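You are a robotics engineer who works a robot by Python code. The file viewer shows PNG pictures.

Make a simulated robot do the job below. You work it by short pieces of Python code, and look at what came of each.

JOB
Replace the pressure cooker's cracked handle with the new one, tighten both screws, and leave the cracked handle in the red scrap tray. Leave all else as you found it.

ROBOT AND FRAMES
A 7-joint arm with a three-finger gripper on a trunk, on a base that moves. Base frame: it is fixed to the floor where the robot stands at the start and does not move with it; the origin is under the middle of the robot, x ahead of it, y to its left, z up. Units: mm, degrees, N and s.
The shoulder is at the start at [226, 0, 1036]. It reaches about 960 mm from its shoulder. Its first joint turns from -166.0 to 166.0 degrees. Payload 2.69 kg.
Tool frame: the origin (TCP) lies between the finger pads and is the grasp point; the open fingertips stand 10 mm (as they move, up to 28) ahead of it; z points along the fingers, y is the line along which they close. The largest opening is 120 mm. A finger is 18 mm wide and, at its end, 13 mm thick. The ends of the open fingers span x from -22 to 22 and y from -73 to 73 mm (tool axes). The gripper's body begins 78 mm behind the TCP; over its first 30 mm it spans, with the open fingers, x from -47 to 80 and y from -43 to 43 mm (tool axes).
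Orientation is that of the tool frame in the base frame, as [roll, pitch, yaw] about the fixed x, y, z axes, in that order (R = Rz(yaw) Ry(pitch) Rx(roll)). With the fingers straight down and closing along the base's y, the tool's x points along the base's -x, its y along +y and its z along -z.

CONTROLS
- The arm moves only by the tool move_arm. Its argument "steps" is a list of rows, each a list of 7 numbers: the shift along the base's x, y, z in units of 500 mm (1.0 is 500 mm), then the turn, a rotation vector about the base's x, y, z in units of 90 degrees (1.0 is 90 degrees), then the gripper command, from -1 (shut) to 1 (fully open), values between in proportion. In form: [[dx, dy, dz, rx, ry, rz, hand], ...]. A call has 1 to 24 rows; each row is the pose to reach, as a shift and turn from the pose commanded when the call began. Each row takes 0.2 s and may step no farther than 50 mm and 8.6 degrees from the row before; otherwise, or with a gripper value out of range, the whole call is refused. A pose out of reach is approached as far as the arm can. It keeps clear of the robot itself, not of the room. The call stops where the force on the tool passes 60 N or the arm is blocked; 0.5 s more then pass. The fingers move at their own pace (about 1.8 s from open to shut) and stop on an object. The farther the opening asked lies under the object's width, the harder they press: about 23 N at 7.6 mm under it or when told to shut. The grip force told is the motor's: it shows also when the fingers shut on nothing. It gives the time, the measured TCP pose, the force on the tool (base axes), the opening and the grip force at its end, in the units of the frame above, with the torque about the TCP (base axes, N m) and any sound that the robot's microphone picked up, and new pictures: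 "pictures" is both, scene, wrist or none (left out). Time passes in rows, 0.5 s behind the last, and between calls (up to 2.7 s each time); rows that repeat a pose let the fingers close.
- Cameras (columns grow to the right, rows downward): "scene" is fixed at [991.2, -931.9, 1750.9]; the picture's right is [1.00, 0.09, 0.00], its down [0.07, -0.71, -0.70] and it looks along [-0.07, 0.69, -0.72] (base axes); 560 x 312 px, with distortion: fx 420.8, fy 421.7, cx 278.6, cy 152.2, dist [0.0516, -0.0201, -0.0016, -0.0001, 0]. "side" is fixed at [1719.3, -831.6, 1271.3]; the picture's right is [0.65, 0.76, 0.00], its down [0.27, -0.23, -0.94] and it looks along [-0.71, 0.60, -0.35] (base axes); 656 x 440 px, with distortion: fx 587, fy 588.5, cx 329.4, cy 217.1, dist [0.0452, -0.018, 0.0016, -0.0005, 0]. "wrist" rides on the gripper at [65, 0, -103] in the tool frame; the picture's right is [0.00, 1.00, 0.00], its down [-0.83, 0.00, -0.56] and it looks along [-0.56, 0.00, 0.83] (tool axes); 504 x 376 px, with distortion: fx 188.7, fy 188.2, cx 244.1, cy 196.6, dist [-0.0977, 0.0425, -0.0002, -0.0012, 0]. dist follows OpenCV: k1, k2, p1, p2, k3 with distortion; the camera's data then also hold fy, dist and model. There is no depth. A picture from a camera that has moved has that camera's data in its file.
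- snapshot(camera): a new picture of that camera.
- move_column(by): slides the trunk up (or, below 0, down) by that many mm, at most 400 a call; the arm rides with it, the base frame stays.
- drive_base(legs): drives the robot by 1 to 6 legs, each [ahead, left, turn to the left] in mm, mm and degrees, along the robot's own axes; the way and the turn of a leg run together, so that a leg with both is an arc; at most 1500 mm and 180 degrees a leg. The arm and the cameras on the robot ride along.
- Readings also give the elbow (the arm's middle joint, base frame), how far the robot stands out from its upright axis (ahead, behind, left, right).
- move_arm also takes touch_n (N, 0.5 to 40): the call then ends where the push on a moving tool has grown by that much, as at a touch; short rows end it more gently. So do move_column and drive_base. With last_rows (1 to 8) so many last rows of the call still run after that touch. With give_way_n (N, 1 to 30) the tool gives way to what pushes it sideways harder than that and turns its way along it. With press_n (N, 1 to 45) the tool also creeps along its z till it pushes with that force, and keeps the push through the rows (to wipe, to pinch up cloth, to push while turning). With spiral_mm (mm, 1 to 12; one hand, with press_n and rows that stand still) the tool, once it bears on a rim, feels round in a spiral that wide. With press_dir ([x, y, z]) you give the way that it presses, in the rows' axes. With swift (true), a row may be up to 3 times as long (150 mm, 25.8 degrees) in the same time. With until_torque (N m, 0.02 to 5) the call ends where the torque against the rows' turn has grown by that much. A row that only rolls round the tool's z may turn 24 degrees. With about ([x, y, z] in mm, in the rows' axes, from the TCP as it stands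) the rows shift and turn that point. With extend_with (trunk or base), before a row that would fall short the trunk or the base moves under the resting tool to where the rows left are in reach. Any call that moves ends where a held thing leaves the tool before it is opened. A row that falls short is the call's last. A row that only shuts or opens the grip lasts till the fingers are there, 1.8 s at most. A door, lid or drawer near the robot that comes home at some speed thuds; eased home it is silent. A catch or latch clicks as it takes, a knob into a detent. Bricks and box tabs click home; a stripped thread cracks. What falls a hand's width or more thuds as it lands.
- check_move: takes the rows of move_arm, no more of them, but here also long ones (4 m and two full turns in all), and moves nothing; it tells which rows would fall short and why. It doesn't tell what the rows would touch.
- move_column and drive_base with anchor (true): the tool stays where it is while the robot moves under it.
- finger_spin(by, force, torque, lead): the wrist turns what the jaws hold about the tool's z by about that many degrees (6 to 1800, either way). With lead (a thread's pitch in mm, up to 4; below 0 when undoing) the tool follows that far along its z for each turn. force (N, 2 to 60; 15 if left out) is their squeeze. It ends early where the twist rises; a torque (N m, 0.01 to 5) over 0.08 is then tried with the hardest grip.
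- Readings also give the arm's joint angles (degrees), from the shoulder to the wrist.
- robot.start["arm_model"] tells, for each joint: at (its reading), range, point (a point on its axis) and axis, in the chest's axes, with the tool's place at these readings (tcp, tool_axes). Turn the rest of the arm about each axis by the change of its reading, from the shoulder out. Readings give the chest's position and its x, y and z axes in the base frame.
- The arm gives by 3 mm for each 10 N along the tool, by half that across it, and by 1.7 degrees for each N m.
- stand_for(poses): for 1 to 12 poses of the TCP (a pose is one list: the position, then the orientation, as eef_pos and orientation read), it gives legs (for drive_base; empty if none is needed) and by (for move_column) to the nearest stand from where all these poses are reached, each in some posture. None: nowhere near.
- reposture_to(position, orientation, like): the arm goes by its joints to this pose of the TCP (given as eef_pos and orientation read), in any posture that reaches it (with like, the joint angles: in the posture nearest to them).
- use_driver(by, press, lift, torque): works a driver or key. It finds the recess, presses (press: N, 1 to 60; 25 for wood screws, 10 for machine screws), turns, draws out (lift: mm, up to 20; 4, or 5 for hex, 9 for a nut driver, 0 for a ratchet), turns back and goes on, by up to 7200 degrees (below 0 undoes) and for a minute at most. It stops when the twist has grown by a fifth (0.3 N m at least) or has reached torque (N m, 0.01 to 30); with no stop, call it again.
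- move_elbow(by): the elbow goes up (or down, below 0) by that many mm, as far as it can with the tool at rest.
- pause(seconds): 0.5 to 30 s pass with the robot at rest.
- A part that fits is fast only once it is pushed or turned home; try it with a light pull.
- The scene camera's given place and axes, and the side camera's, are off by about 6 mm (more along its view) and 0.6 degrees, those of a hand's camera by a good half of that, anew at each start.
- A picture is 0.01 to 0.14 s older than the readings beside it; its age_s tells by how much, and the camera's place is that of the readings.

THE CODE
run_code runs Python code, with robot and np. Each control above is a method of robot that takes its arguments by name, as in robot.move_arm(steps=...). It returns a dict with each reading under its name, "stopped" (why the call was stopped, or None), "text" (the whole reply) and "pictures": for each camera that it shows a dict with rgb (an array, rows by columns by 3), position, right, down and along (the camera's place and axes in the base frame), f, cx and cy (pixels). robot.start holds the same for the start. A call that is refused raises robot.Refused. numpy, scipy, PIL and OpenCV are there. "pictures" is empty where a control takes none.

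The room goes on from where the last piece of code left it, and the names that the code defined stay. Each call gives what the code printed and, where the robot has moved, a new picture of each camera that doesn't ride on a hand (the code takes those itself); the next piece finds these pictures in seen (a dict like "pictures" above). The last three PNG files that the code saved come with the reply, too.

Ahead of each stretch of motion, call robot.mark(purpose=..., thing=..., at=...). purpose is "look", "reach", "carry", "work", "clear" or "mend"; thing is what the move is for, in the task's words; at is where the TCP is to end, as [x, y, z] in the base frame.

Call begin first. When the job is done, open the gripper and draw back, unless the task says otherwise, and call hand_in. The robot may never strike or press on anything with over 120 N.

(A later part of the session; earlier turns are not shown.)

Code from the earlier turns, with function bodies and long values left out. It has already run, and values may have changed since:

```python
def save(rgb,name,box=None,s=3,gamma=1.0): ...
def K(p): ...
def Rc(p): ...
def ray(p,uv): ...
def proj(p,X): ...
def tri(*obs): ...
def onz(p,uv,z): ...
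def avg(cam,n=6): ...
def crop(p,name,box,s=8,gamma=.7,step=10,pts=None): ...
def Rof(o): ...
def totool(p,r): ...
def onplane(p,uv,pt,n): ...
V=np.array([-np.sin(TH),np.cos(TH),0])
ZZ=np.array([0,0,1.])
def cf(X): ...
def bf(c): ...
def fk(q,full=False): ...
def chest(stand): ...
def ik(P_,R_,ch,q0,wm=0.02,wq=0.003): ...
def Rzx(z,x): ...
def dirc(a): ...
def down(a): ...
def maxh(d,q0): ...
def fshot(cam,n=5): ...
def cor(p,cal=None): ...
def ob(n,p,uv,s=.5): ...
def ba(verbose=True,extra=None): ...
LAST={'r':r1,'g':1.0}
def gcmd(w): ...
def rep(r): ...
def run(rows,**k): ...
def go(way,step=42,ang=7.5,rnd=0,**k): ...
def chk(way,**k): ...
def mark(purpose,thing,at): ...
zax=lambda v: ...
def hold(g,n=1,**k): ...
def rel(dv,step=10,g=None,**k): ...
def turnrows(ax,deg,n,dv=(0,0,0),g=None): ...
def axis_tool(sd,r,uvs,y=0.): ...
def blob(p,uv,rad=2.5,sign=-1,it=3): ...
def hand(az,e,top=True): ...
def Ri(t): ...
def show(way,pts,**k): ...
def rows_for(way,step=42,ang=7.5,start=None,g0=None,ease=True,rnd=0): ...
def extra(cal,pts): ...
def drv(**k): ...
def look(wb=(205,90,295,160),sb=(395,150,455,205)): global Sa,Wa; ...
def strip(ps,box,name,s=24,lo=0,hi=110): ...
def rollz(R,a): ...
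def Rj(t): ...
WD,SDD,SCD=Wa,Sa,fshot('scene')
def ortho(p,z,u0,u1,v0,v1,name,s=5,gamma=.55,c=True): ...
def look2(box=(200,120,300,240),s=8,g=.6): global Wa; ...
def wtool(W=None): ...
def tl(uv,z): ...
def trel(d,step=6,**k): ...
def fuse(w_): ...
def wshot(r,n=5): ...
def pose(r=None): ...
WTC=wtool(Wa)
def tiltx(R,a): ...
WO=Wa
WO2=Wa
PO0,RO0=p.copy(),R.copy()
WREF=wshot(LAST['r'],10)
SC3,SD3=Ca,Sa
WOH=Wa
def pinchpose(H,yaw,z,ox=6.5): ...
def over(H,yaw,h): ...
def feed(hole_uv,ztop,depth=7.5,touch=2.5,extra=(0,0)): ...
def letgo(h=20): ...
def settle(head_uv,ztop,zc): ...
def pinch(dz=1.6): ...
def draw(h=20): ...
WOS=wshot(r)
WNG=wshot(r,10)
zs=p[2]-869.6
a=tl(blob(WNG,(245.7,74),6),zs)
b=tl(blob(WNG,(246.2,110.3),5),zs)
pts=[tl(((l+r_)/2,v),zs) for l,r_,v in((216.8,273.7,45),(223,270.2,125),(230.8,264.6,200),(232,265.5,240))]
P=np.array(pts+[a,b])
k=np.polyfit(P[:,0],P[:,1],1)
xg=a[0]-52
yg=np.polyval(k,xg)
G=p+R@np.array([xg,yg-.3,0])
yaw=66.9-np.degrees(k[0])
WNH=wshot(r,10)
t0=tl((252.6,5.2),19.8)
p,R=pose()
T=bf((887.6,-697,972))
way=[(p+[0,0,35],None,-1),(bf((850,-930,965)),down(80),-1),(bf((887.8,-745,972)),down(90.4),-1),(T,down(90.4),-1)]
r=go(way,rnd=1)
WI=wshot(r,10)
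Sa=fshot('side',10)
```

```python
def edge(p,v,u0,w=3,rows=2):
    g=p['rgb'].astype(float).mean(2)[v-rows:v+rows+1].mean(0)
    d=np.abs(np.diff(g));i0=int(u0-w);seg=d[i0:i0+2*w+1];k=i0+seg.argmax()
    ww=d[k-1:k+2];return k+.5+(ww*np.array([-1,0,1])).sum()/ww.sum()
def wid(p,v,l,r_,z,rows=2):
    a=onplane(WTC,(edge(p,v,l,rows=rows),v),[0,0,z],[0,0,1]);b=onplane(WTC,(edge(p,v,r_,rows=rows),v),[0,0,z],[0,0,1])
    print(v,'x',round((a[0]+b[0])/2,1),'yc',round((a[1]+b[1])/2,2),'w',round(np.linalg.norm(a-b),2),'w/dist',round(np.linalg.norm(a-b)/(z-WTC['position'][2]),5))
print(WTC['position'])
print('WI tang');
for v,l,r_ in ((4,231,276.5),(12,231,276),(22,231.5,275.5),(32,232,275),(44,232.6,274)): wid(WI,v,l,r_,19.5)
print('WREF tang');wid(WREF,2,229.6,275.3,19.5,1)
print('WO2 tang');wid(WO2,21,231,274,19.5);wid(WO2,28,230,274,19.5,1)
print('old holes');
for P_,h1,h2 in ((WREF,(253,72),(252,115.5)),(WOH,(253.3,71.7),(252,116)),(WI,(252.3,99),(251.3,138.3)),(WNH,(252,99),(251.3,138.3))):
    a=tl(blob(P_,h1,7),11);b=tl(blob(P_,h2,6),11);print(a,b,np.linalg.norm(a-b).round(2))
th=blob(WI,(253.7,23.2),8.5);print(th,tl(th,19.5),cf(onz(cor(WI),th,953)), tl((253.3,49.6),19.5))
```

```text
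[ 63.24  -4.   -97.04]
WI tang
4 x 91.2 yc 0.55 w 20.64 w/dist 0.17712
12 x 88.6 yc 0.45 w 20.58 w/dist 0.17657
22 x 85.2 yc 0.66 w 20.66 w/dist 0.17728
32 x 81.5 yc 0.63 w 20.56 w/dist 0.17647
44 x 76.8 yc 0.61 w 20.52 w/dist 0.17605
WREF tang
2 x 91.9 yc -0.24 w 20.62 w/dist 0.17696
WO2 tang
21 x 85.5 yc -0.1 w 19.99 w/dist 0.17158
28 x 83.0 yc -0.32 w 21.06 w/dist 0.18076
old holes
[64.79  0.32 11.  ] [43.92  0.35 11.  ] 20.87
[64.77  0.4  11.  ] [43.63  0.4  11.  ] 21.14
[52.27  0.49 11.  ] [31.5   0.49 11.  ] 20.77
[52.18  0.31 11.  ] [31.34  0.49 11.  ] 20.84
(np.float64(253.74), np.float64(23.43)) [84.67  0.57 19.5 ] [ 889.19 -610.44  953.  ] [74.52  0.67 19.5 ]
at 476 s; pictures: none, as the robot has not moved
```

```python
SI=Sa
print(cf(PO0),cf(WO2['tcp']),cf(WO['tcp']),cf(WREF['tcp']),cf(WI['tcp']))
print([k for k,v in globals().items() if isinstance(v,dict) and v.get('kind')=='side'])
strip([SDD,SD3,SI],(398,172,436,206),'a.png',s=13,lo=10,hi=150)
np.set_printoptions(linewidth=250)
g=WO2['rgb'].astype(float).mean(2);print(g[[18,22,27,29],226:235].round(0));print(g[[18,22,27,29],270:279].round(0))
g=WI['rgb'].astype(float).mean(2);print(g[[18,22,27,29],227:236].round(0));print(g[[18,22,27,29],271:280].round(0))
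```

```text
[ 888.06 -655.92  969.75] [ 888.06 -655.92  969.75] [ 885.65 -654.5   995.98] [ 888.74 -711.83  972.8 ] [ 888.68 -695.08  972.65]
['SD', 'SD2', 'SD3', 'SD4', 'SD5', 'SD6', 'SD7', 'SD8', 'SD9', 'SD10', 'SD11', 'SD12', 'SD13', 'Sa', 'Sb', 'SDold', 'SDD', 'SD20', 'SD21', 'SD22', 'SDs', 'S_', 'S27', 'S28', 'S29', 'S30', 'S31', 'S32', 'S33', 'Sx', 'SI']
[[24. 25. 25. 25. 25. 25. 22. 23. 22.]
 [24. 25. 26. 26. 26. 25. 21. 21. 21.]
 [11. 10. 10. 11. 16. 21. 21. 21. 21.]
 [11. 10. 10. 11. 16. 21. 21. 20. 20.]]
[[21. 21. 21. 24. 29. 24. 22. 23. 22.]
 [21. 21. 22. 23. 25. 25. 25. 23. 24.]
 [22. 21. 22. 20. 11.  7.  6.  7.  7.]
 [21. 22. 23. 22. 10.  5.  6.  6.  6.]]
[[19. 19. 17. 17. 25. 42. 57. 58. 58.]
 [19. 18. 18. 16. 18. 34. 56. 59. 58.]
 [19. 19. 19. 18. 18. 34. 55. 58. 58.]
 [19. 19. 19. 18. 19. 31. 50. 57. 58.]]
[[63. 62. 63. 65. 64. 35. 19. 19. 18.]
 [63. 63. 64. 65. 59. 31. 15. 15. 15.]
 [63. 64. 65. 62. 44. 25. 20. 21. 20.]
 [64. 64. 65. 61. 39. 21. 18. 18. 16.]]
at 476 s; pictures: a.png
```

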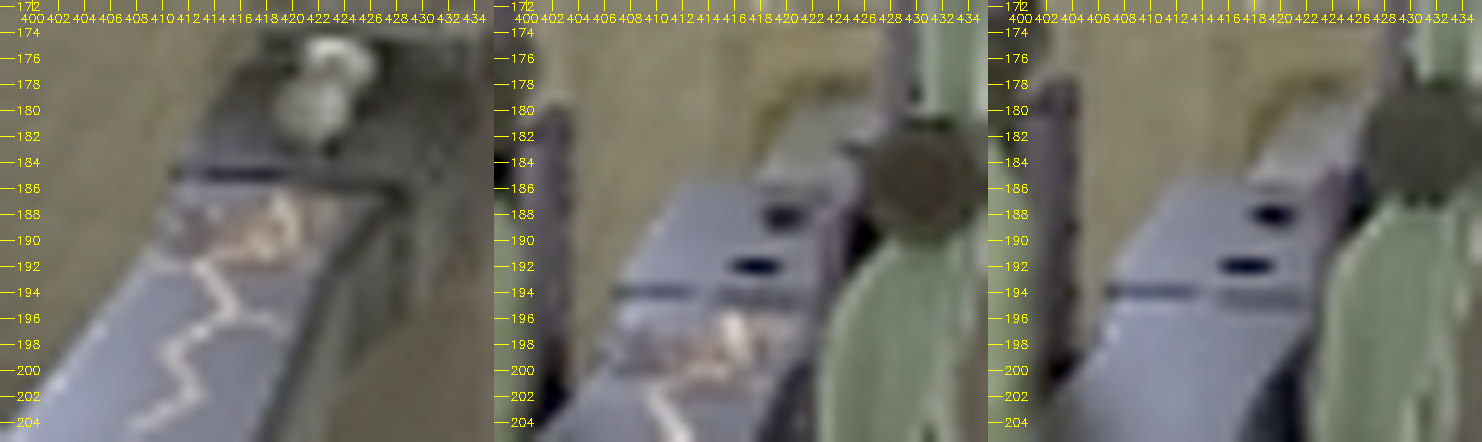

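```python
print(cf(onplane(cor(SDD),(414.5,185),bf((0,-622.8,0)),V)),cf(onplane(cor(SI),(410,194),bf((0,-675.1,0)),V)),cf(onplane(cor(SD3),(409.5,194),bf((0,-679.1,0)),V)))
p,R=pose()
mark('work','slide the new handle onto the bracket',p+R[:,0]*53)
xs=R[:,0].copy();xs[2]=0
rows=[list((xs*s+R[:,1]*.1-ZZ*1.7)/500)+[0,0,0,-1] for s in (1.5,3,4.5,6,7.5,9,10.5,12.5,15,18,21,24)]
r=run(rows,touch_n=2.5)
WI2=wshot(r,10);print(cf(pose()[0]).round(2));crop(WI2,'a.png',(195,0,305,120),s=8,gamma=.6)
```

```text
[ 875.06 -622.8   959.58] [ 877.82 -675.1   960.  ] [ 877.75 -679.1   961.25]
t 478.4 stop None | cf [ 887.5 -673.   970.4] z [ 0.01 -0.   -1.  ] xang 90.1 | F [-0.2  0.  -2.1] T [ 0.02 -0.04  0.02] | w 33.0 22.6 | q [-56.1, 104.5, 76.0, 103.9, -107.6, -99.5, 28.8]
   > joints allow a turn about the tool's z of: [140.0, -210.0]
[ 887.36 -673.15  970.49]
at 478 s; pictures: scene, side, a.png
```

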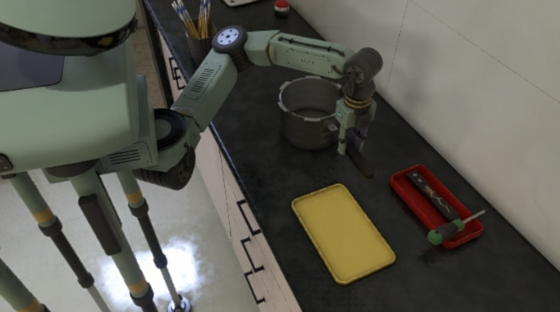

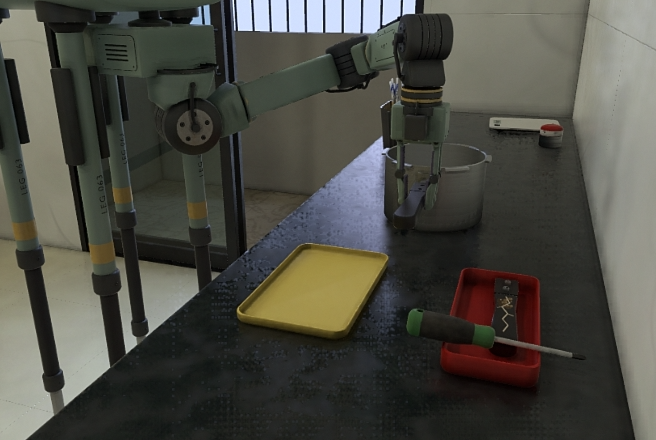

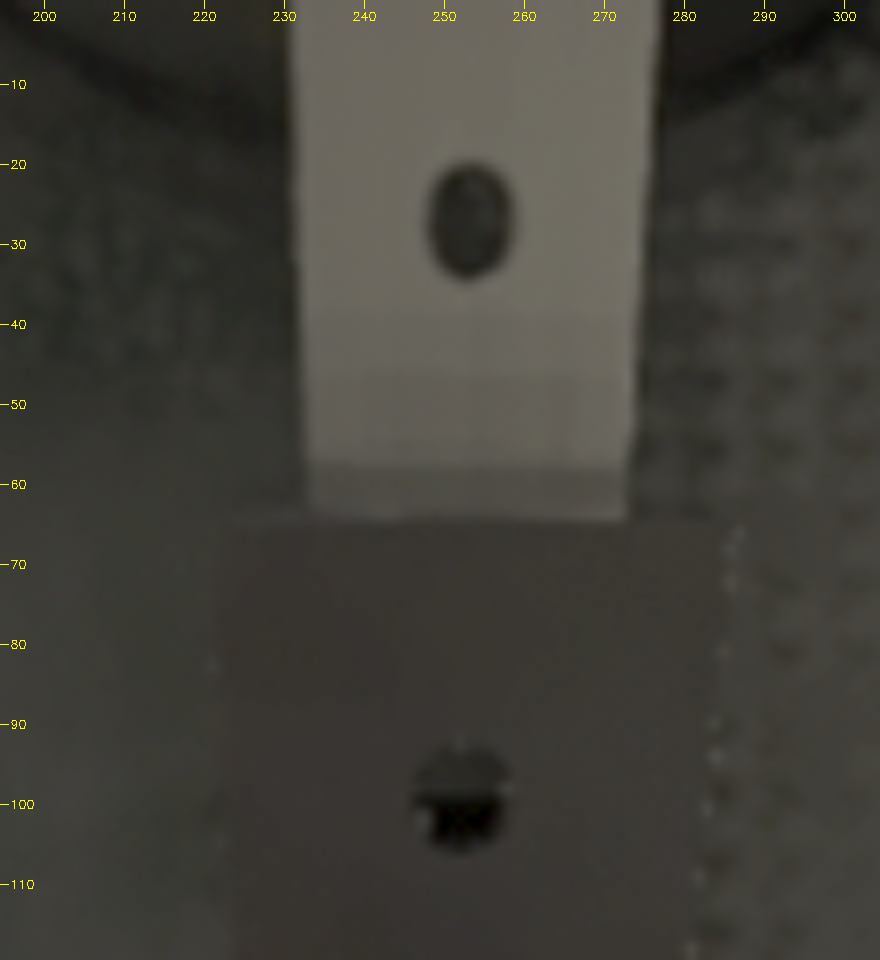

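```python
p,R=pose()
th=tl(blob(WI2,(253.2,27),8.5),17.6);print(th)
L=th[0]-52.25
xs=R[:,0].copy();xs[2]=0
ss=[3,7,11,15,19,22.5,25.5,27.5]+[L-2,L-1,L]
rows=[list((xs*s)/500)+[0,0,0,-1] for s in ss]
r=run(rows,touch_n=2.5)
WI3=wshot(r,14);print(cf(pose()[0]).round(2));crop(WI3,'a.png',(205,20,305,160),s=7,gamma=.5)
strip([WI3],(238,86,266,150),'b.png',s=16,lo=0,hi=50)
```

```text
[82.95  0.31 17.6 ]
t 479.3 stop stopped in row 2: the force on the tool changed by as much as was asked; the commanded pose now lies on the row's line, as far along as the tool got | cf [ 887.6 -672.7  969.9] z [ 0.    0.01 -1.  ] xang 90.1 | F [ 0.3 -0.7  0.3] T [ 0.09  0.03 -0.03] | w 33.0 22.8 | q [-56.0, 104.5, 76.0, 103.8, -107.4, -99.7, 28.8]
   > joints allow a turn about the tool's z of: [140.0, -210.0]
   > stopped in row 2: the force on the tool changed by as much as was asked; the commanded pose now lies on the row's line, as far along as the tool got
[ 887.93 -672.97  969.97]
at 479 s; pictures: scene, side, a.png, b.png
```

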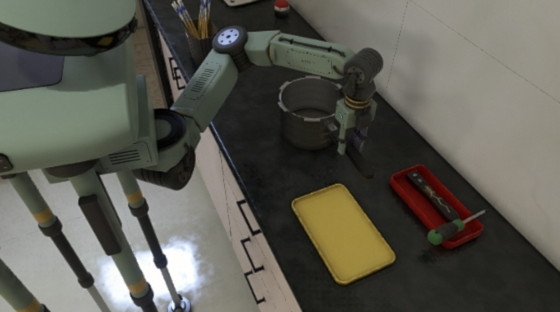

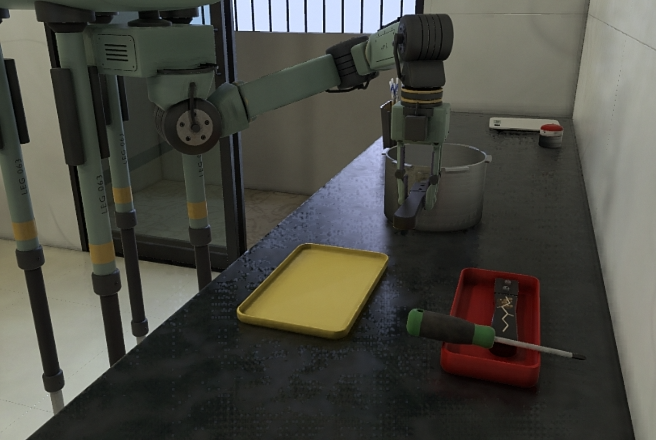

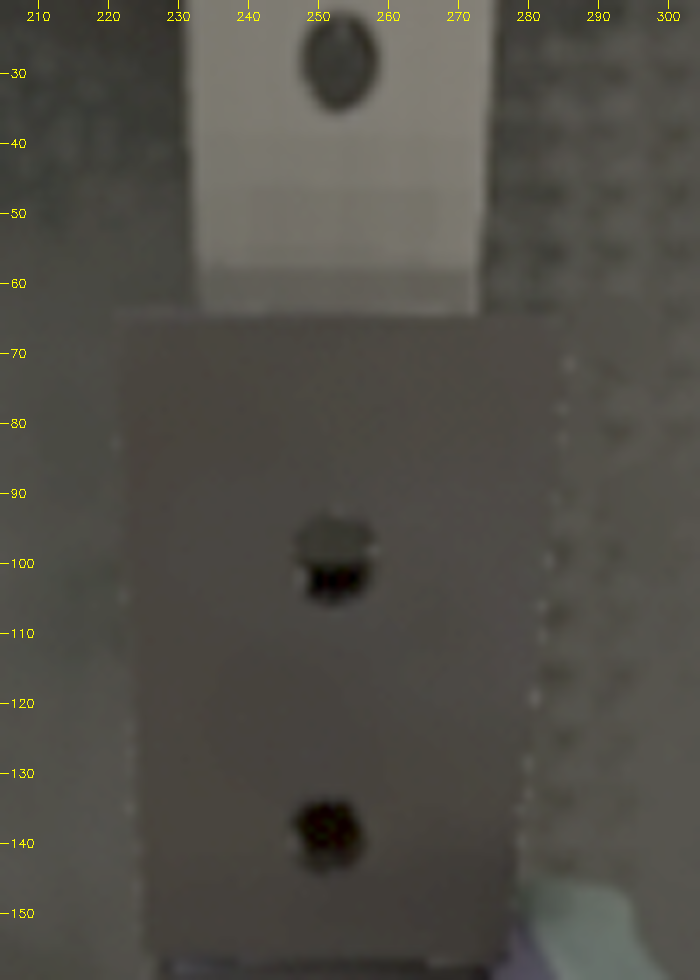

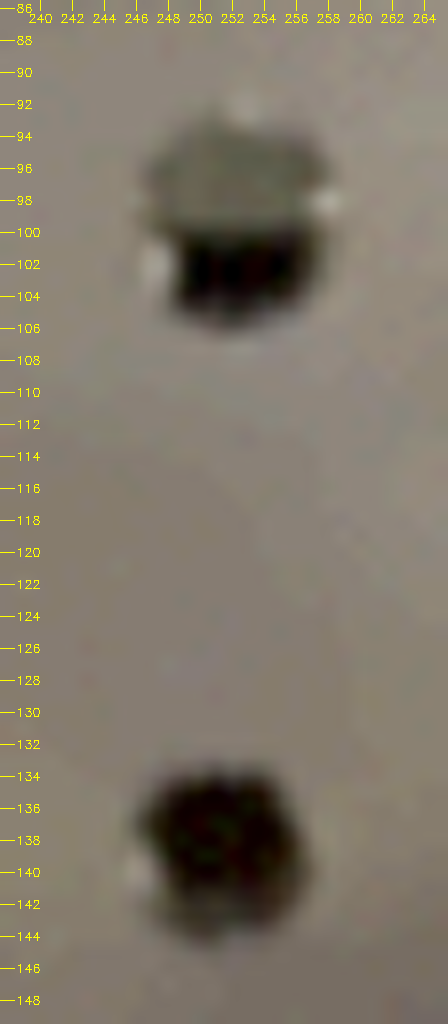

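```python
r=robot.pause(seconds=1.0);LAST['r']=r;rep(r)
print(tl(blob(WI3,(253,28.3),8.5),17.6),tl((252,99.7),17.6))
for P_ in (WI,WI2,WI3):
    for v,l,r_ in ((12,231,276),(32,232,275),(44,232.6,274)): wid(P_,v,l,r_,19.5)
    print(cf(P_['Rt'][:,0]).round(4),(P_['Rt'][:,0][2]).round(4),(P_['Rt'][:,1][2]).round(4))
print(WNH['Rt'][2].round(4),WO2['Rt'][2].round(4),WREF['Rt'][2].round(4))
```

```text
t 480.3 stop None | cf [ 888.5 -672.3  970.8] z [ 0.01  0.01 -1.  ] xang 90.0 | F [0.1 0.4 2.5] T [ 0.19  0.05 -0.04] | w 33.0 22.8 | q [-56.0, 104.4, 76.0, 103.8, -107.3, -99.7, 28.8]
   > mean force: [0.47, -0.14, 1.95]
[82.55  0.25 17.6 ] [51.24  0.54 17.6 ]
12 x 88.6 yc 0.45 w 20.58 w/dist 0.17657
32 x 81.5 yc 0.63 w 20.56 w/dist 0.17647
44 x 76.8 yc 0.61 w 20.52 w/dist 0.17605
[-0.  1. -0.] -0.0033 0.0042
12 x 88.6 yc 0.4 w 20.64 w/dist 0.17709
32 x 81.5 yc 0.44 w 20.82 w/dist 0.17863
44 x 76.8 yc 0.51 w 20.65 w/dist 0.17723
[-0.  1. -0.] -0.0031 0.0046
12 x 88.6 yc 0.25 w 20.86 w/dist 0.17896
32 x 81.5 yc 0.35 w 20.85 w/dist 0.1789
44 x 76.8 yc 0.45 w 20.73 w/dist 0.17786
[-0.  1.  0.] 0.0039 0.0027
[-0. -0. -1.] [ 0.01 -0.01 -1.  ] [-0. -0. -1.]
at 480 s; pictures: scene, side
```

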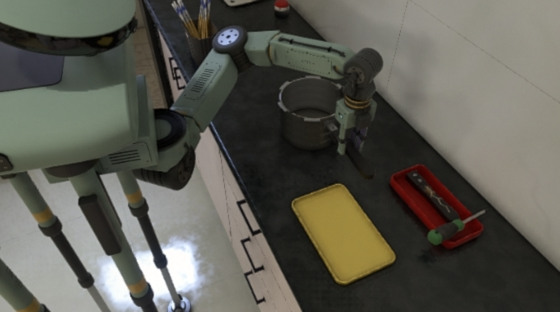

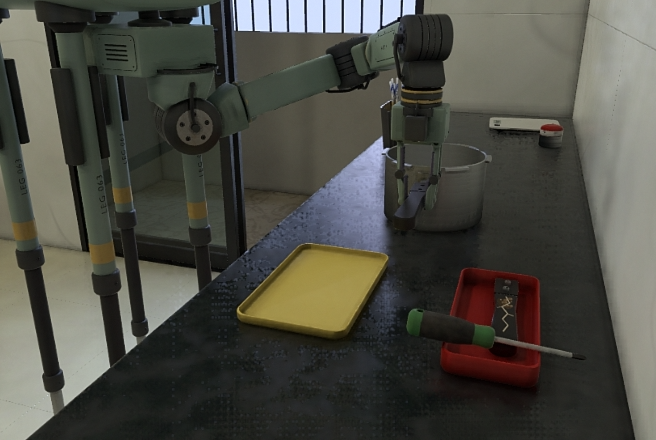

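```python
L=82.55-52.25
ss=[0,1.2,2.5,4,6,9,12,15,18,21,24,26.5,L-2,L-1,L]
rows=[list((xs*s+ZZ*1.5)/500)+[0,0,0,-1] for s in ss]
r=run(rows[:2])
if not r['stopped']:
    r=run([list((xs*(s-1.2))/500)+[0,0,0,-1] for s in ss[2:]],touch_n=2.8)
WI3=wshot(r,14);print(cf(pose()[0]).round(2));crop(WI3,'a.png',(205,20,305,160),s=7,gamma=.5)
strip([WI3],(238,86,266,150),'b.png',s=16,lo=0,hi=50)
```

```text
t 481.7 stop None | cf [ 886.9 -670.2  973. ] z [ 0. -0. -1.] xang 90.2 | F [-0.7  0.4 -2.7] T [-0.06  0.04  0.04] | w 33.0 22.9 | q [-56.2, 104.3, 75.8, 103.8, -107.5, -99.7, 28.9]
   > joints allow a turn about the tool's z of: [140.0, -210.0]
t 483.8 stop stopped in row 8: the force on the tool changed by as much as was asked; the commanded pose now lies on the row's line, as far along as the tool got | cf [ 886.5 -655.   972. ] z [ 0. -0. -1.] xang 90.2 | F [-0.3 -0.1 -2.7] T [-0.04 -0.   -0.03] | w 33.0 23.2 | q [-58.2, 103.6, 75.1, 104.3, -107.1, -100.3, 30.3]
   > joints allow a turn about the tool's z of: [140.0, -210.0]
   > stopped in row 8: the force on the tool changed by as much as was asked; the commanded pose now lies on the row's line, as far along as the tool got
[ 886.84 -656.39  971.84]
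at 484 s; pictures: scene, side, a.png, b.png
```

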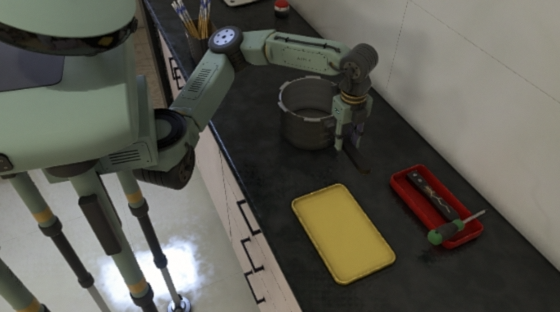

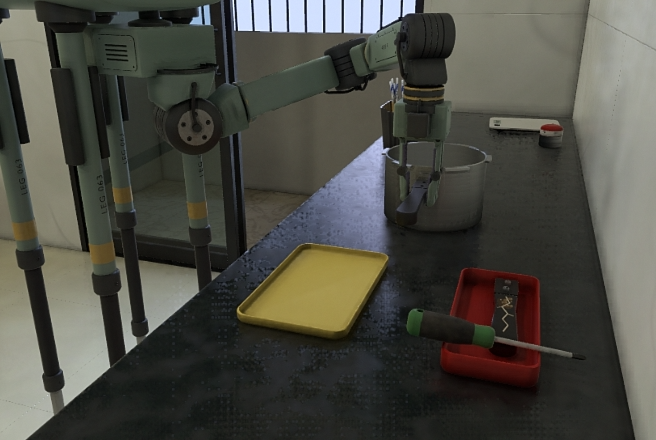

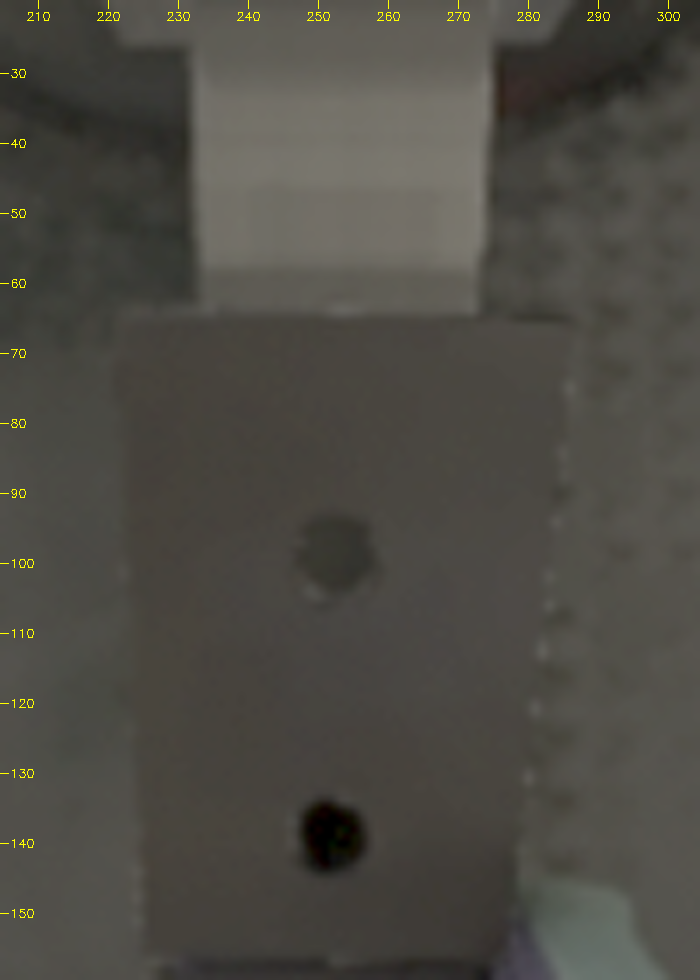

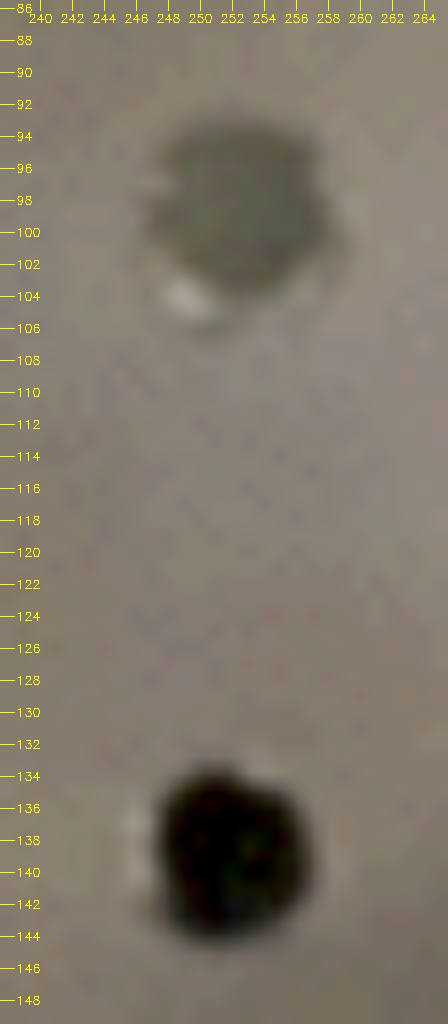

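```python
L=13.4
ss=[.8,2,3.5,5,6.5,8,9.5,11,12.2,L]
r=run([list((xs*s-ZZ*.6)/500)+[0,0,0,-1] for s in ss],touch_n=3.3)
WI3=wshot(r,14);print(cf(pose()[0]).round(2));crop(WI3,'a.png',(205,20,305,160),s=7,gamma=.5)
strip([WI3],(238,86,266,150),'b.png',s=16,lo=0,hi=50)
```

```text
t 486.2 stop None | cf [ 887.4 -642.4  971.7] z [ 0. -0. -1.] xang 90.0 | F [ 0.6 -0.4 -2.9] T [-0.08  0.02  0.02] | w 33.0 22.7 | q [-59.8, 103.1, 74.6, 104.6, -106.9, -100.8, 31.6]
   > joints allow a turn about the tool's z of: [140.0, -210.0]
[ 886.91 -643.37  971.56]
at 486 s; pictures: scene, side, a.png, b.png
```

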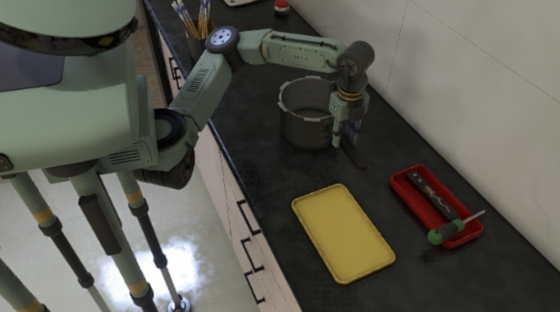

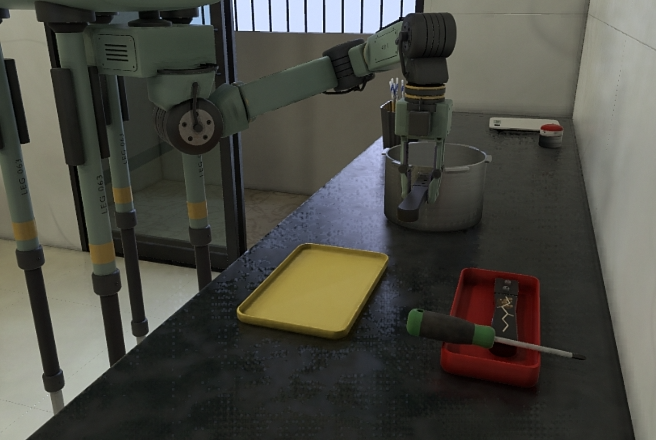

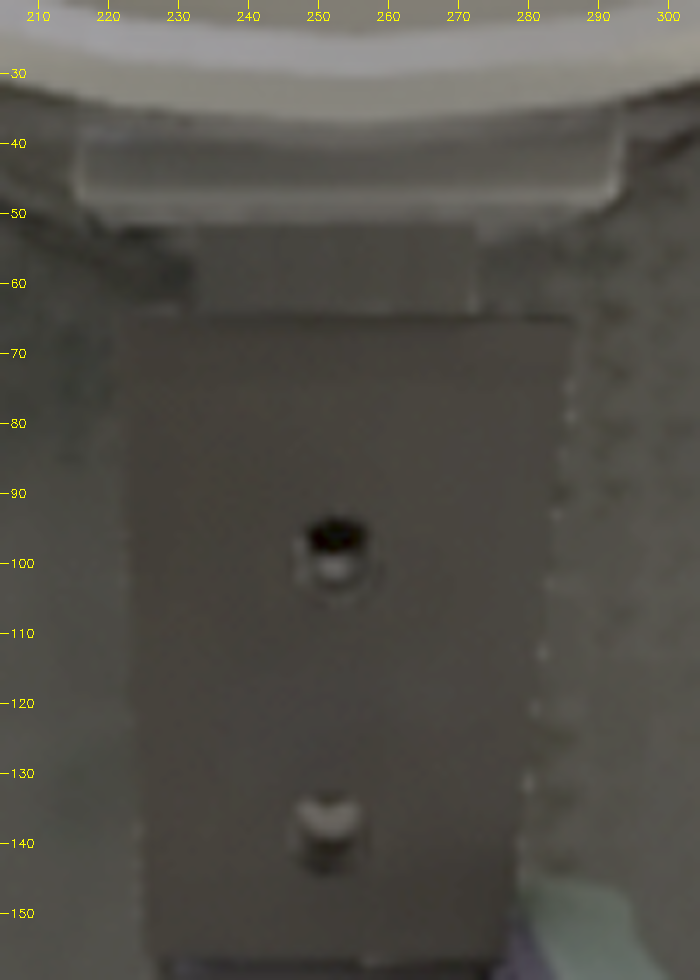

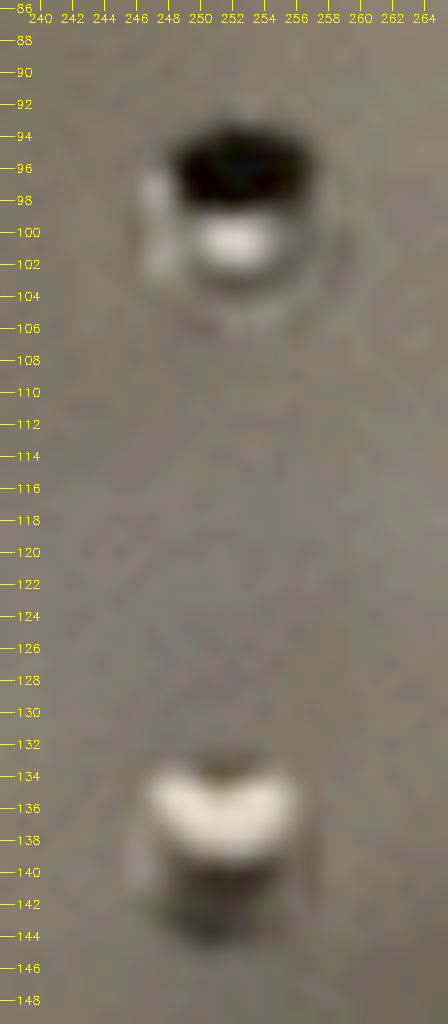

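```python
print('tang hole size',tl((253.2,19.6),17.6),tl((253.2,34.6),17.6),tl((247.7,27),17.6),tl((258.7,27),17.6))
print('near rims',tl((252.3,102.7),17.6),tl((252.3,98.7),23.6),tl((251.4,139.4),17.6),tl((251.4,134.2),23.6))
print('handle holes',tl((252.3,93),11),tl((252.3,105.6),11),tl((251.3,133.2),11),tl((251.3,144.3),11))
print('gap now',tl((253,51.3),17.6),tl((253,64.3),11))
print('gap old',tl((252,15.4),17.3),tl((252,30.4),10.4))
print('old front hole',tl((251.3,64.6),23.3),tl((251.3,73.7),23.3),tl((253,72),10.4))
```

```text
tang hole size [85.66  0.21 17.6 ] [80.23  0.37 17.6 ] [83.02 -2.31 17.6 ] [83.07  2.88 17.6 ]
near rims [49.69  0.75 17.6 ] [51.15  0.94 23.6 ] [28.76  0.78 17.6 ] [30.32  0.94 23.6 ]
handle holes [55.14  0.35 11.  ] [49.03  0.51 11.  ] [34.33  0.35 11.  ] [27.83  0.52 11.  ]
gap now [73.64  0.46 17.6 ] [67.82  0.35 11.  ]
gap old [87.02 -0.4  17.3 ] [80.63 -0.48 10.4 ]
old front hole [68.2  -0.06 23.3 ] [63.91  0.04 23.3 ] [64.57  0.42 10.4 ]
at 486 s; pictures: none, as the robot has not moved
```

```python
r=run([list((xs*s-ZZ*.4)/500)+[0,0,0,-1] for s in (.7,1.3,1.3,1.3)],touch_n=3.5)
WI4=wshot(r,14);print(cf(pose()[0]).round(2));crop(WI4,'a.png',(205,20,305,160),s=7,gamma=.5)
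strip([WI3,WI4],(238,86,266,150),'b.png',s=16,lo=0,hi=50)
```

```text
t 487.1 stop None | cf [ 888.7 -641.4  970.7] z [ 0. -0. -1.] xang 90.3 | F [-0.8  0.1 -1.3] T [0.04 0.03 0.06] | w 33.0 23.3 | q [-59.8, 103.1, 74.7, 104.5, -106.7, -100.9, 31.6]
   > mean force: [-0.68, -0.36, -1.2]
   > joints allow a turn about the tool's z of: [140.0, -210.0]
[ 888.44 -641.7   971.66]
at 487 s; pictures: scene, side, a.png, b.png
```

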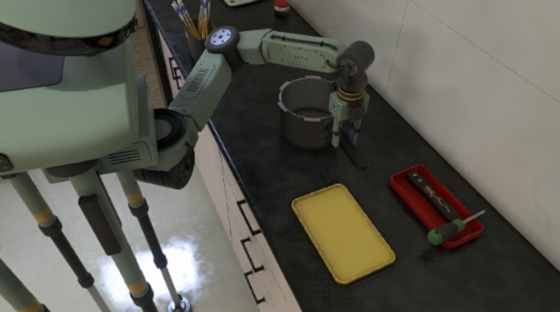

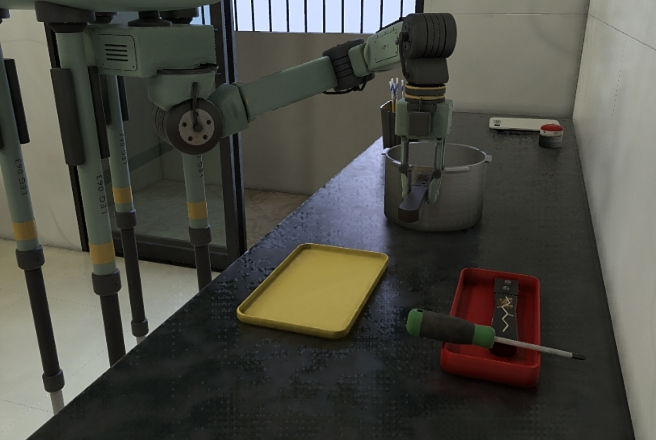

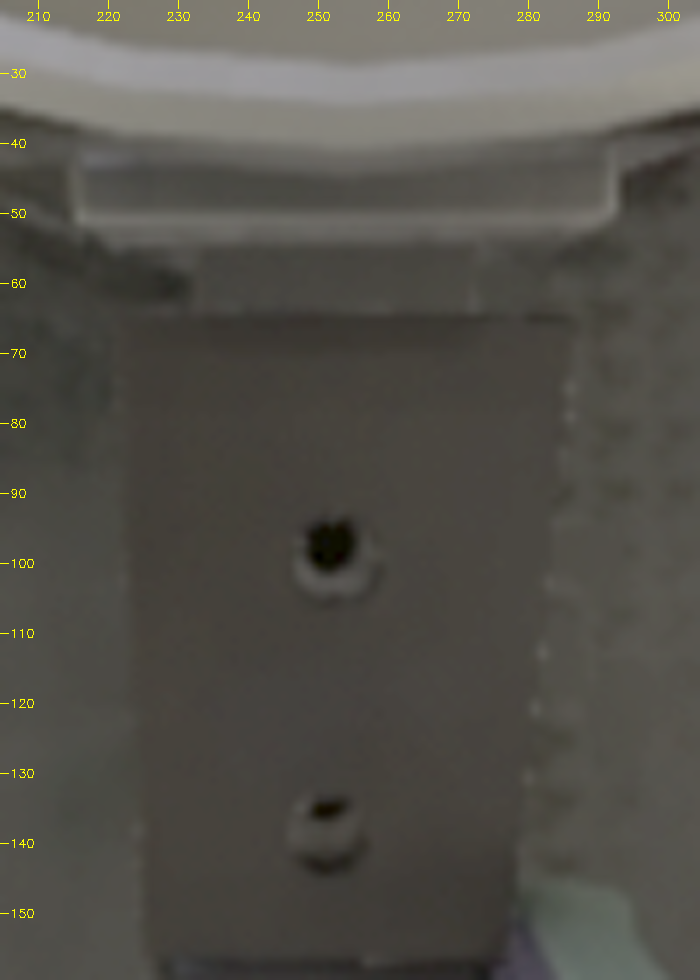

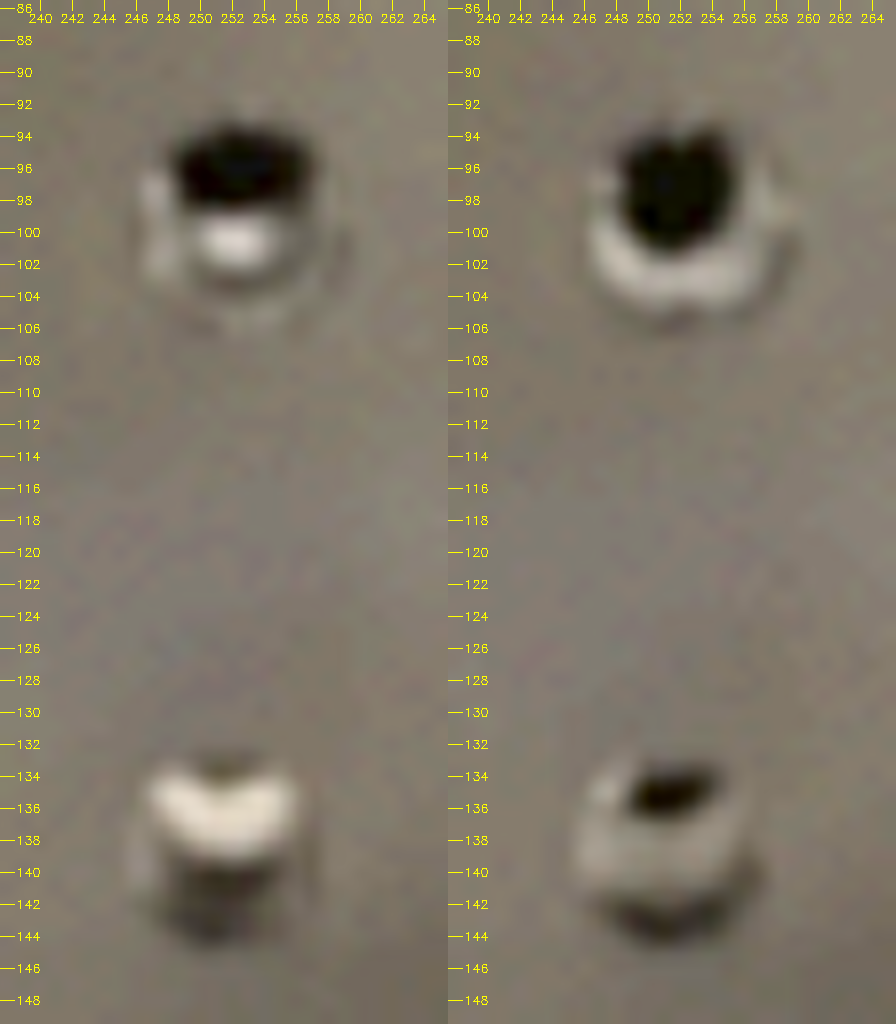

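```python
p,R=pose()
mark('clear','new handle on the bracket',p+[0,0,36])
g=gcmd(42)
r=run([[0,0,0,0,0,0,g],[0,0,0,0,0,0,g],[0,0,6/500,0,0,0,g],[0,0,20/500,0,0,0,g],[0,0,36/500,0,0,0,g]])
WP=wshot(r,14);print(cf(pose()[0]).round(2));crop(WP,'a.png',(205,20,305,160),s=7,gamma=.5)
ortho(WP,960,865,910,-630,-560,'b.png',s=14,gamma=.5)
```

```text
t 489.2 stop None | cf [ 887.  -640.2 1007.6] z [ 0. -0. -1.] xang 90.2 | F [-0.3 -0.4 -0.1] T [-0.04  0.    0.  ] | w 42.1 0.0 | q [-59.3, 105.7, 72.1, 101.6, -109.5, -103.5, 32.6]
   > joints allow a turn about the tool's z of: [140.0, -210.0]
[ 887.35 -640.87 1007.49]
at 489 s; pictures: scene, side, a.png, b.png
```

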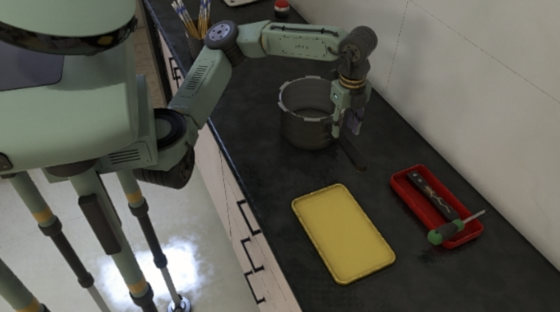

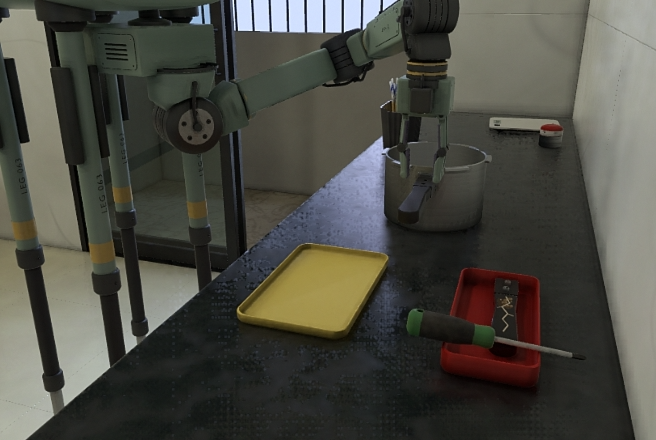

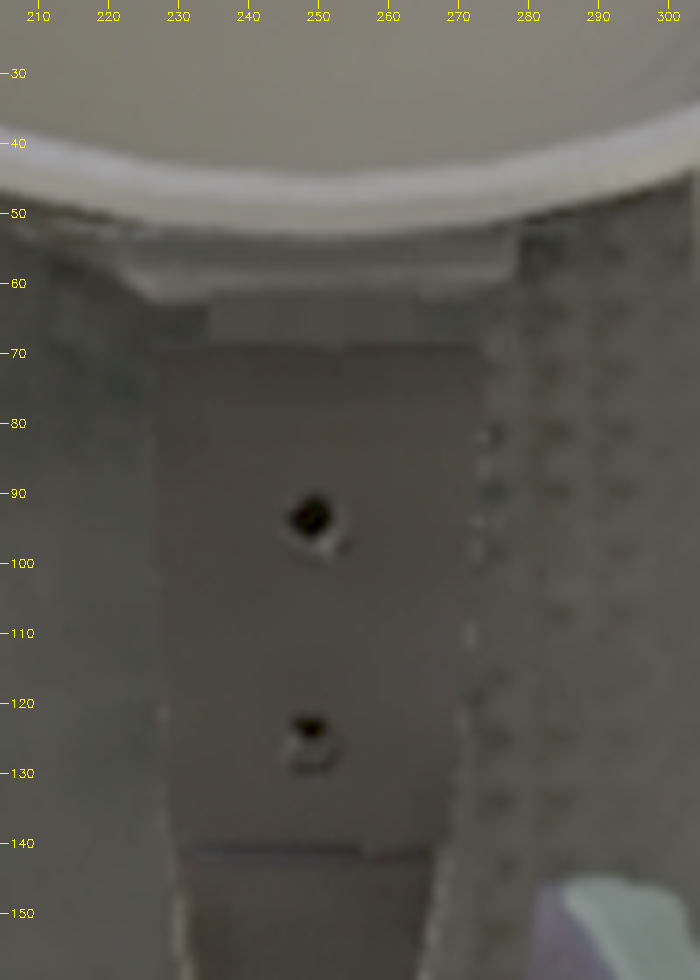

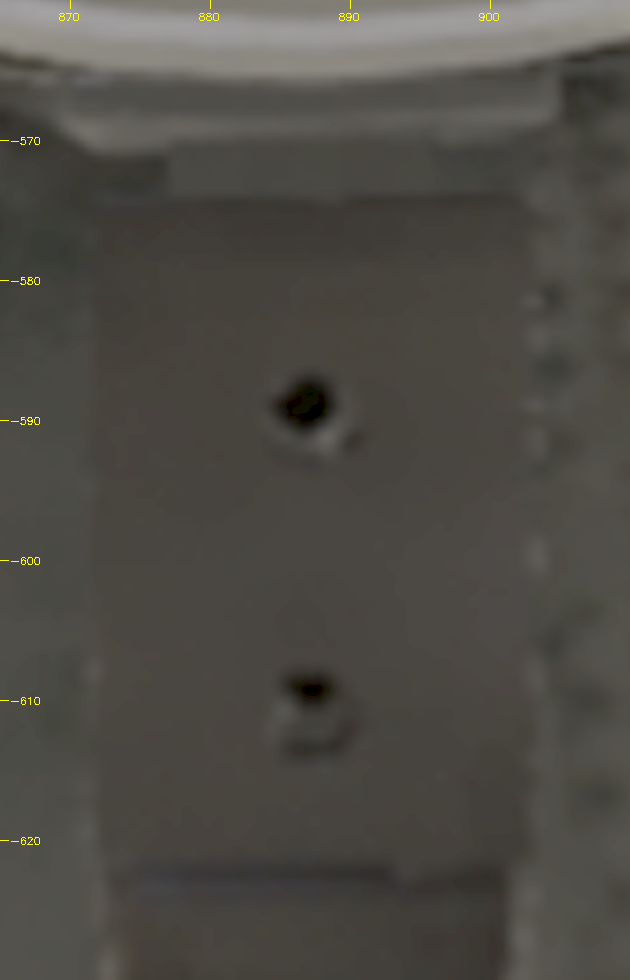

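```python
S1=bf((887.2,-589.8,960));S2=bf((887.4,-610.7,960))
O1=onz(cor(WOS),(248.8,129.5),876);O2=onz(cor(WOS),(250.3,154.7),876);print(cf(O1),cf(O2));O1[2]=O2[2]=874
ya=np.degrees(np.arctan2(*cf(O1-O2)[1::-1]));print(ya)
T=pinchpose(O2,79,912.5);g=gcmd(15.5)
mark('reach','screw in the cracked handle\'s rear hole',pinchpose(O2,79,902.5))
p,R=pose()
way=[(bf((940,-690,1003)),down(87),gcmd(25)),(T+[0,0,30],down(79),g),(T,down(79),g)]
r=go(way,rnd=1)
look2((215,120,285,200),s=12)
```

```text
[1044.77 -779.94  876.  ] [1043.54 -800.48  876.  ]
86.58780686428453
t 491.2 stop None | cf [1042.2 -806.3  913.2] z [ 0.  0. -1.] xang 79.0 | F [-0.4 -0.9 -0.1] T [ 0.03 -0.04 -0.02] | w 15.2 0.1 | q [-21.9, 99.0, 86.5, 59.1, -95.8, -97.7, 53.1]
   > joints allow a turn about the tool's z of: [110.0, -230.0]
at 491 s; pictures: scene, side, a.png
```

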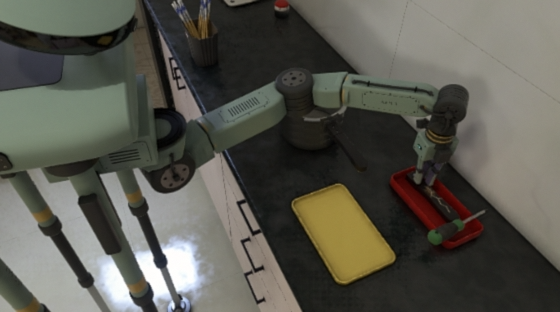

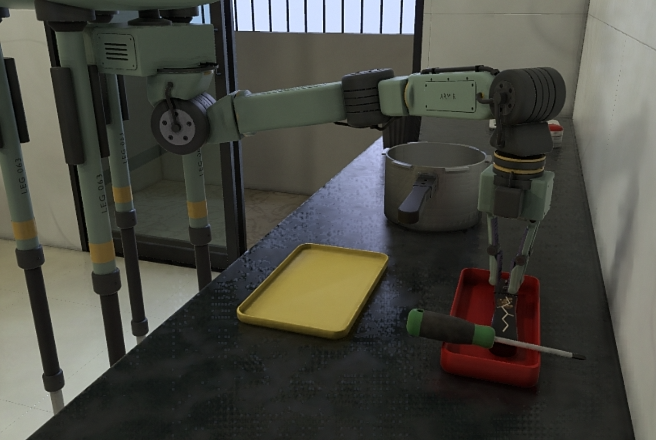

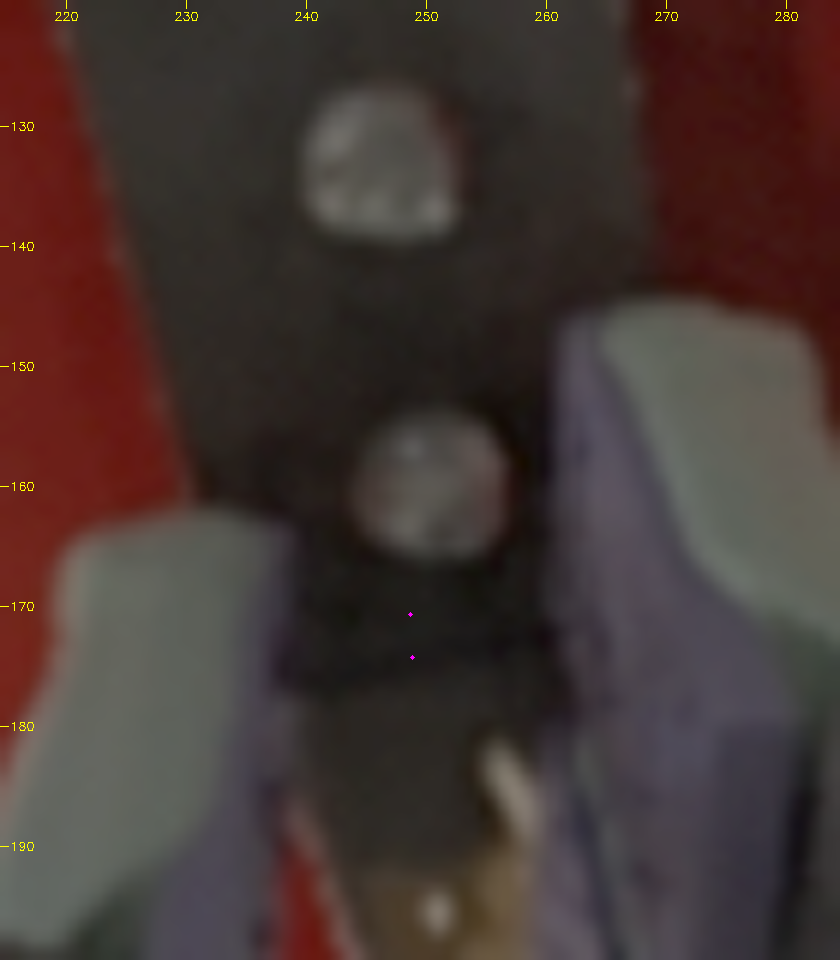

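```python
r=settle((250.4,159.9),874,901.8)
look2((215,120,285,200),s=12)
```

```text
head [ 7.36  1.23 36.46] corr [1.06 0.88 0.  ] down 10.7
t 492.9 stop None | cf [1042.7 -806.7  902.1] z [ 0.  0. -1.] xang 79.0 | F [ 0.  -0.6  0.5] T [0.02 0.01 0.  ] | w 15.2 0.1 | q [-22.1, 98.0, 86.6, 59.5, -95.0, -96.9, 53.0]
   > mean force: [-0.02, -0.15, 0.49]
   > joints allow a turn about the tool's z of: [110.0, -230.0]
at 493 s; pictures: scene, side, a.png
```

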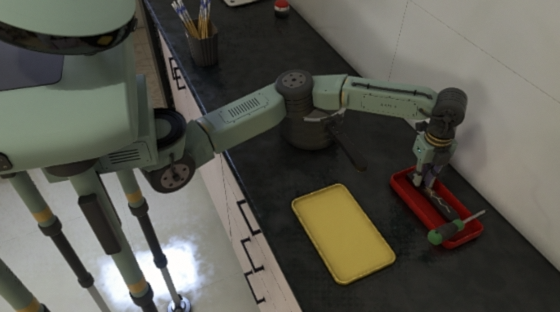

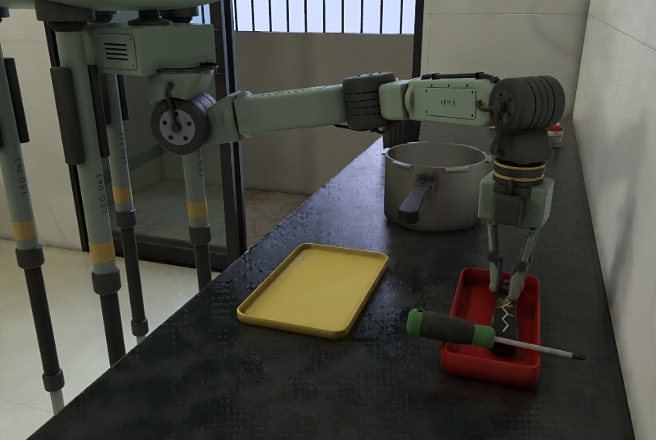

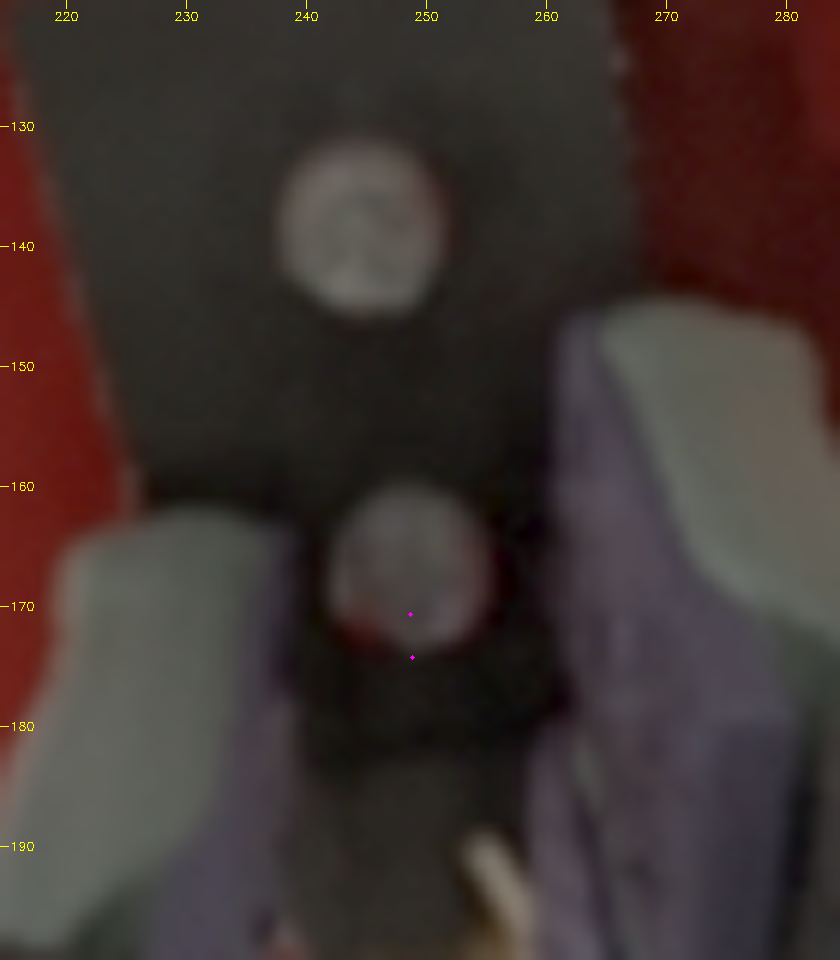

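```python
r=pinch(.5)
if 7.5<r['grip_width']<11:
    mark('carry','screw to the new handle\'s front hole',pinchpose(S1,85,996))
    r=draw()
look2((215,120,285,200),s=12)
```

```text
t 494.0 stop None | cf [1043.1 -807.4  900.8] z [ 0.  0. -1.] xang 79.0 | F [-1.7 -0.1  0.8] T [-0.06  0.02  0.  ] | w 8.8 9.9 | q [-22.1, 97.9, 86.6, 59.6, -95.0, -96.8, 53.0]
   > mean force: [-0.36, -0.09, 1.21]
   > joints allow a turn about the tool's z of: [110.0, -230.0]
t 495.6 stop None | cf [1043.7 -805.1  921.2] z [ 0.  0. -1.] xang 79.0 | F [-0.2  0.7  0. ] T [-0.   -0.02  0.02] | w 8.8 9.2 | q [-21.5, 100.7, 87.4, 57.8, -97.5, -97.8, 53.9]
   > joints allow a turn about the tool's z of: [110.0, -230.0]
at 496 s; pictures: scene, side, a.png
```

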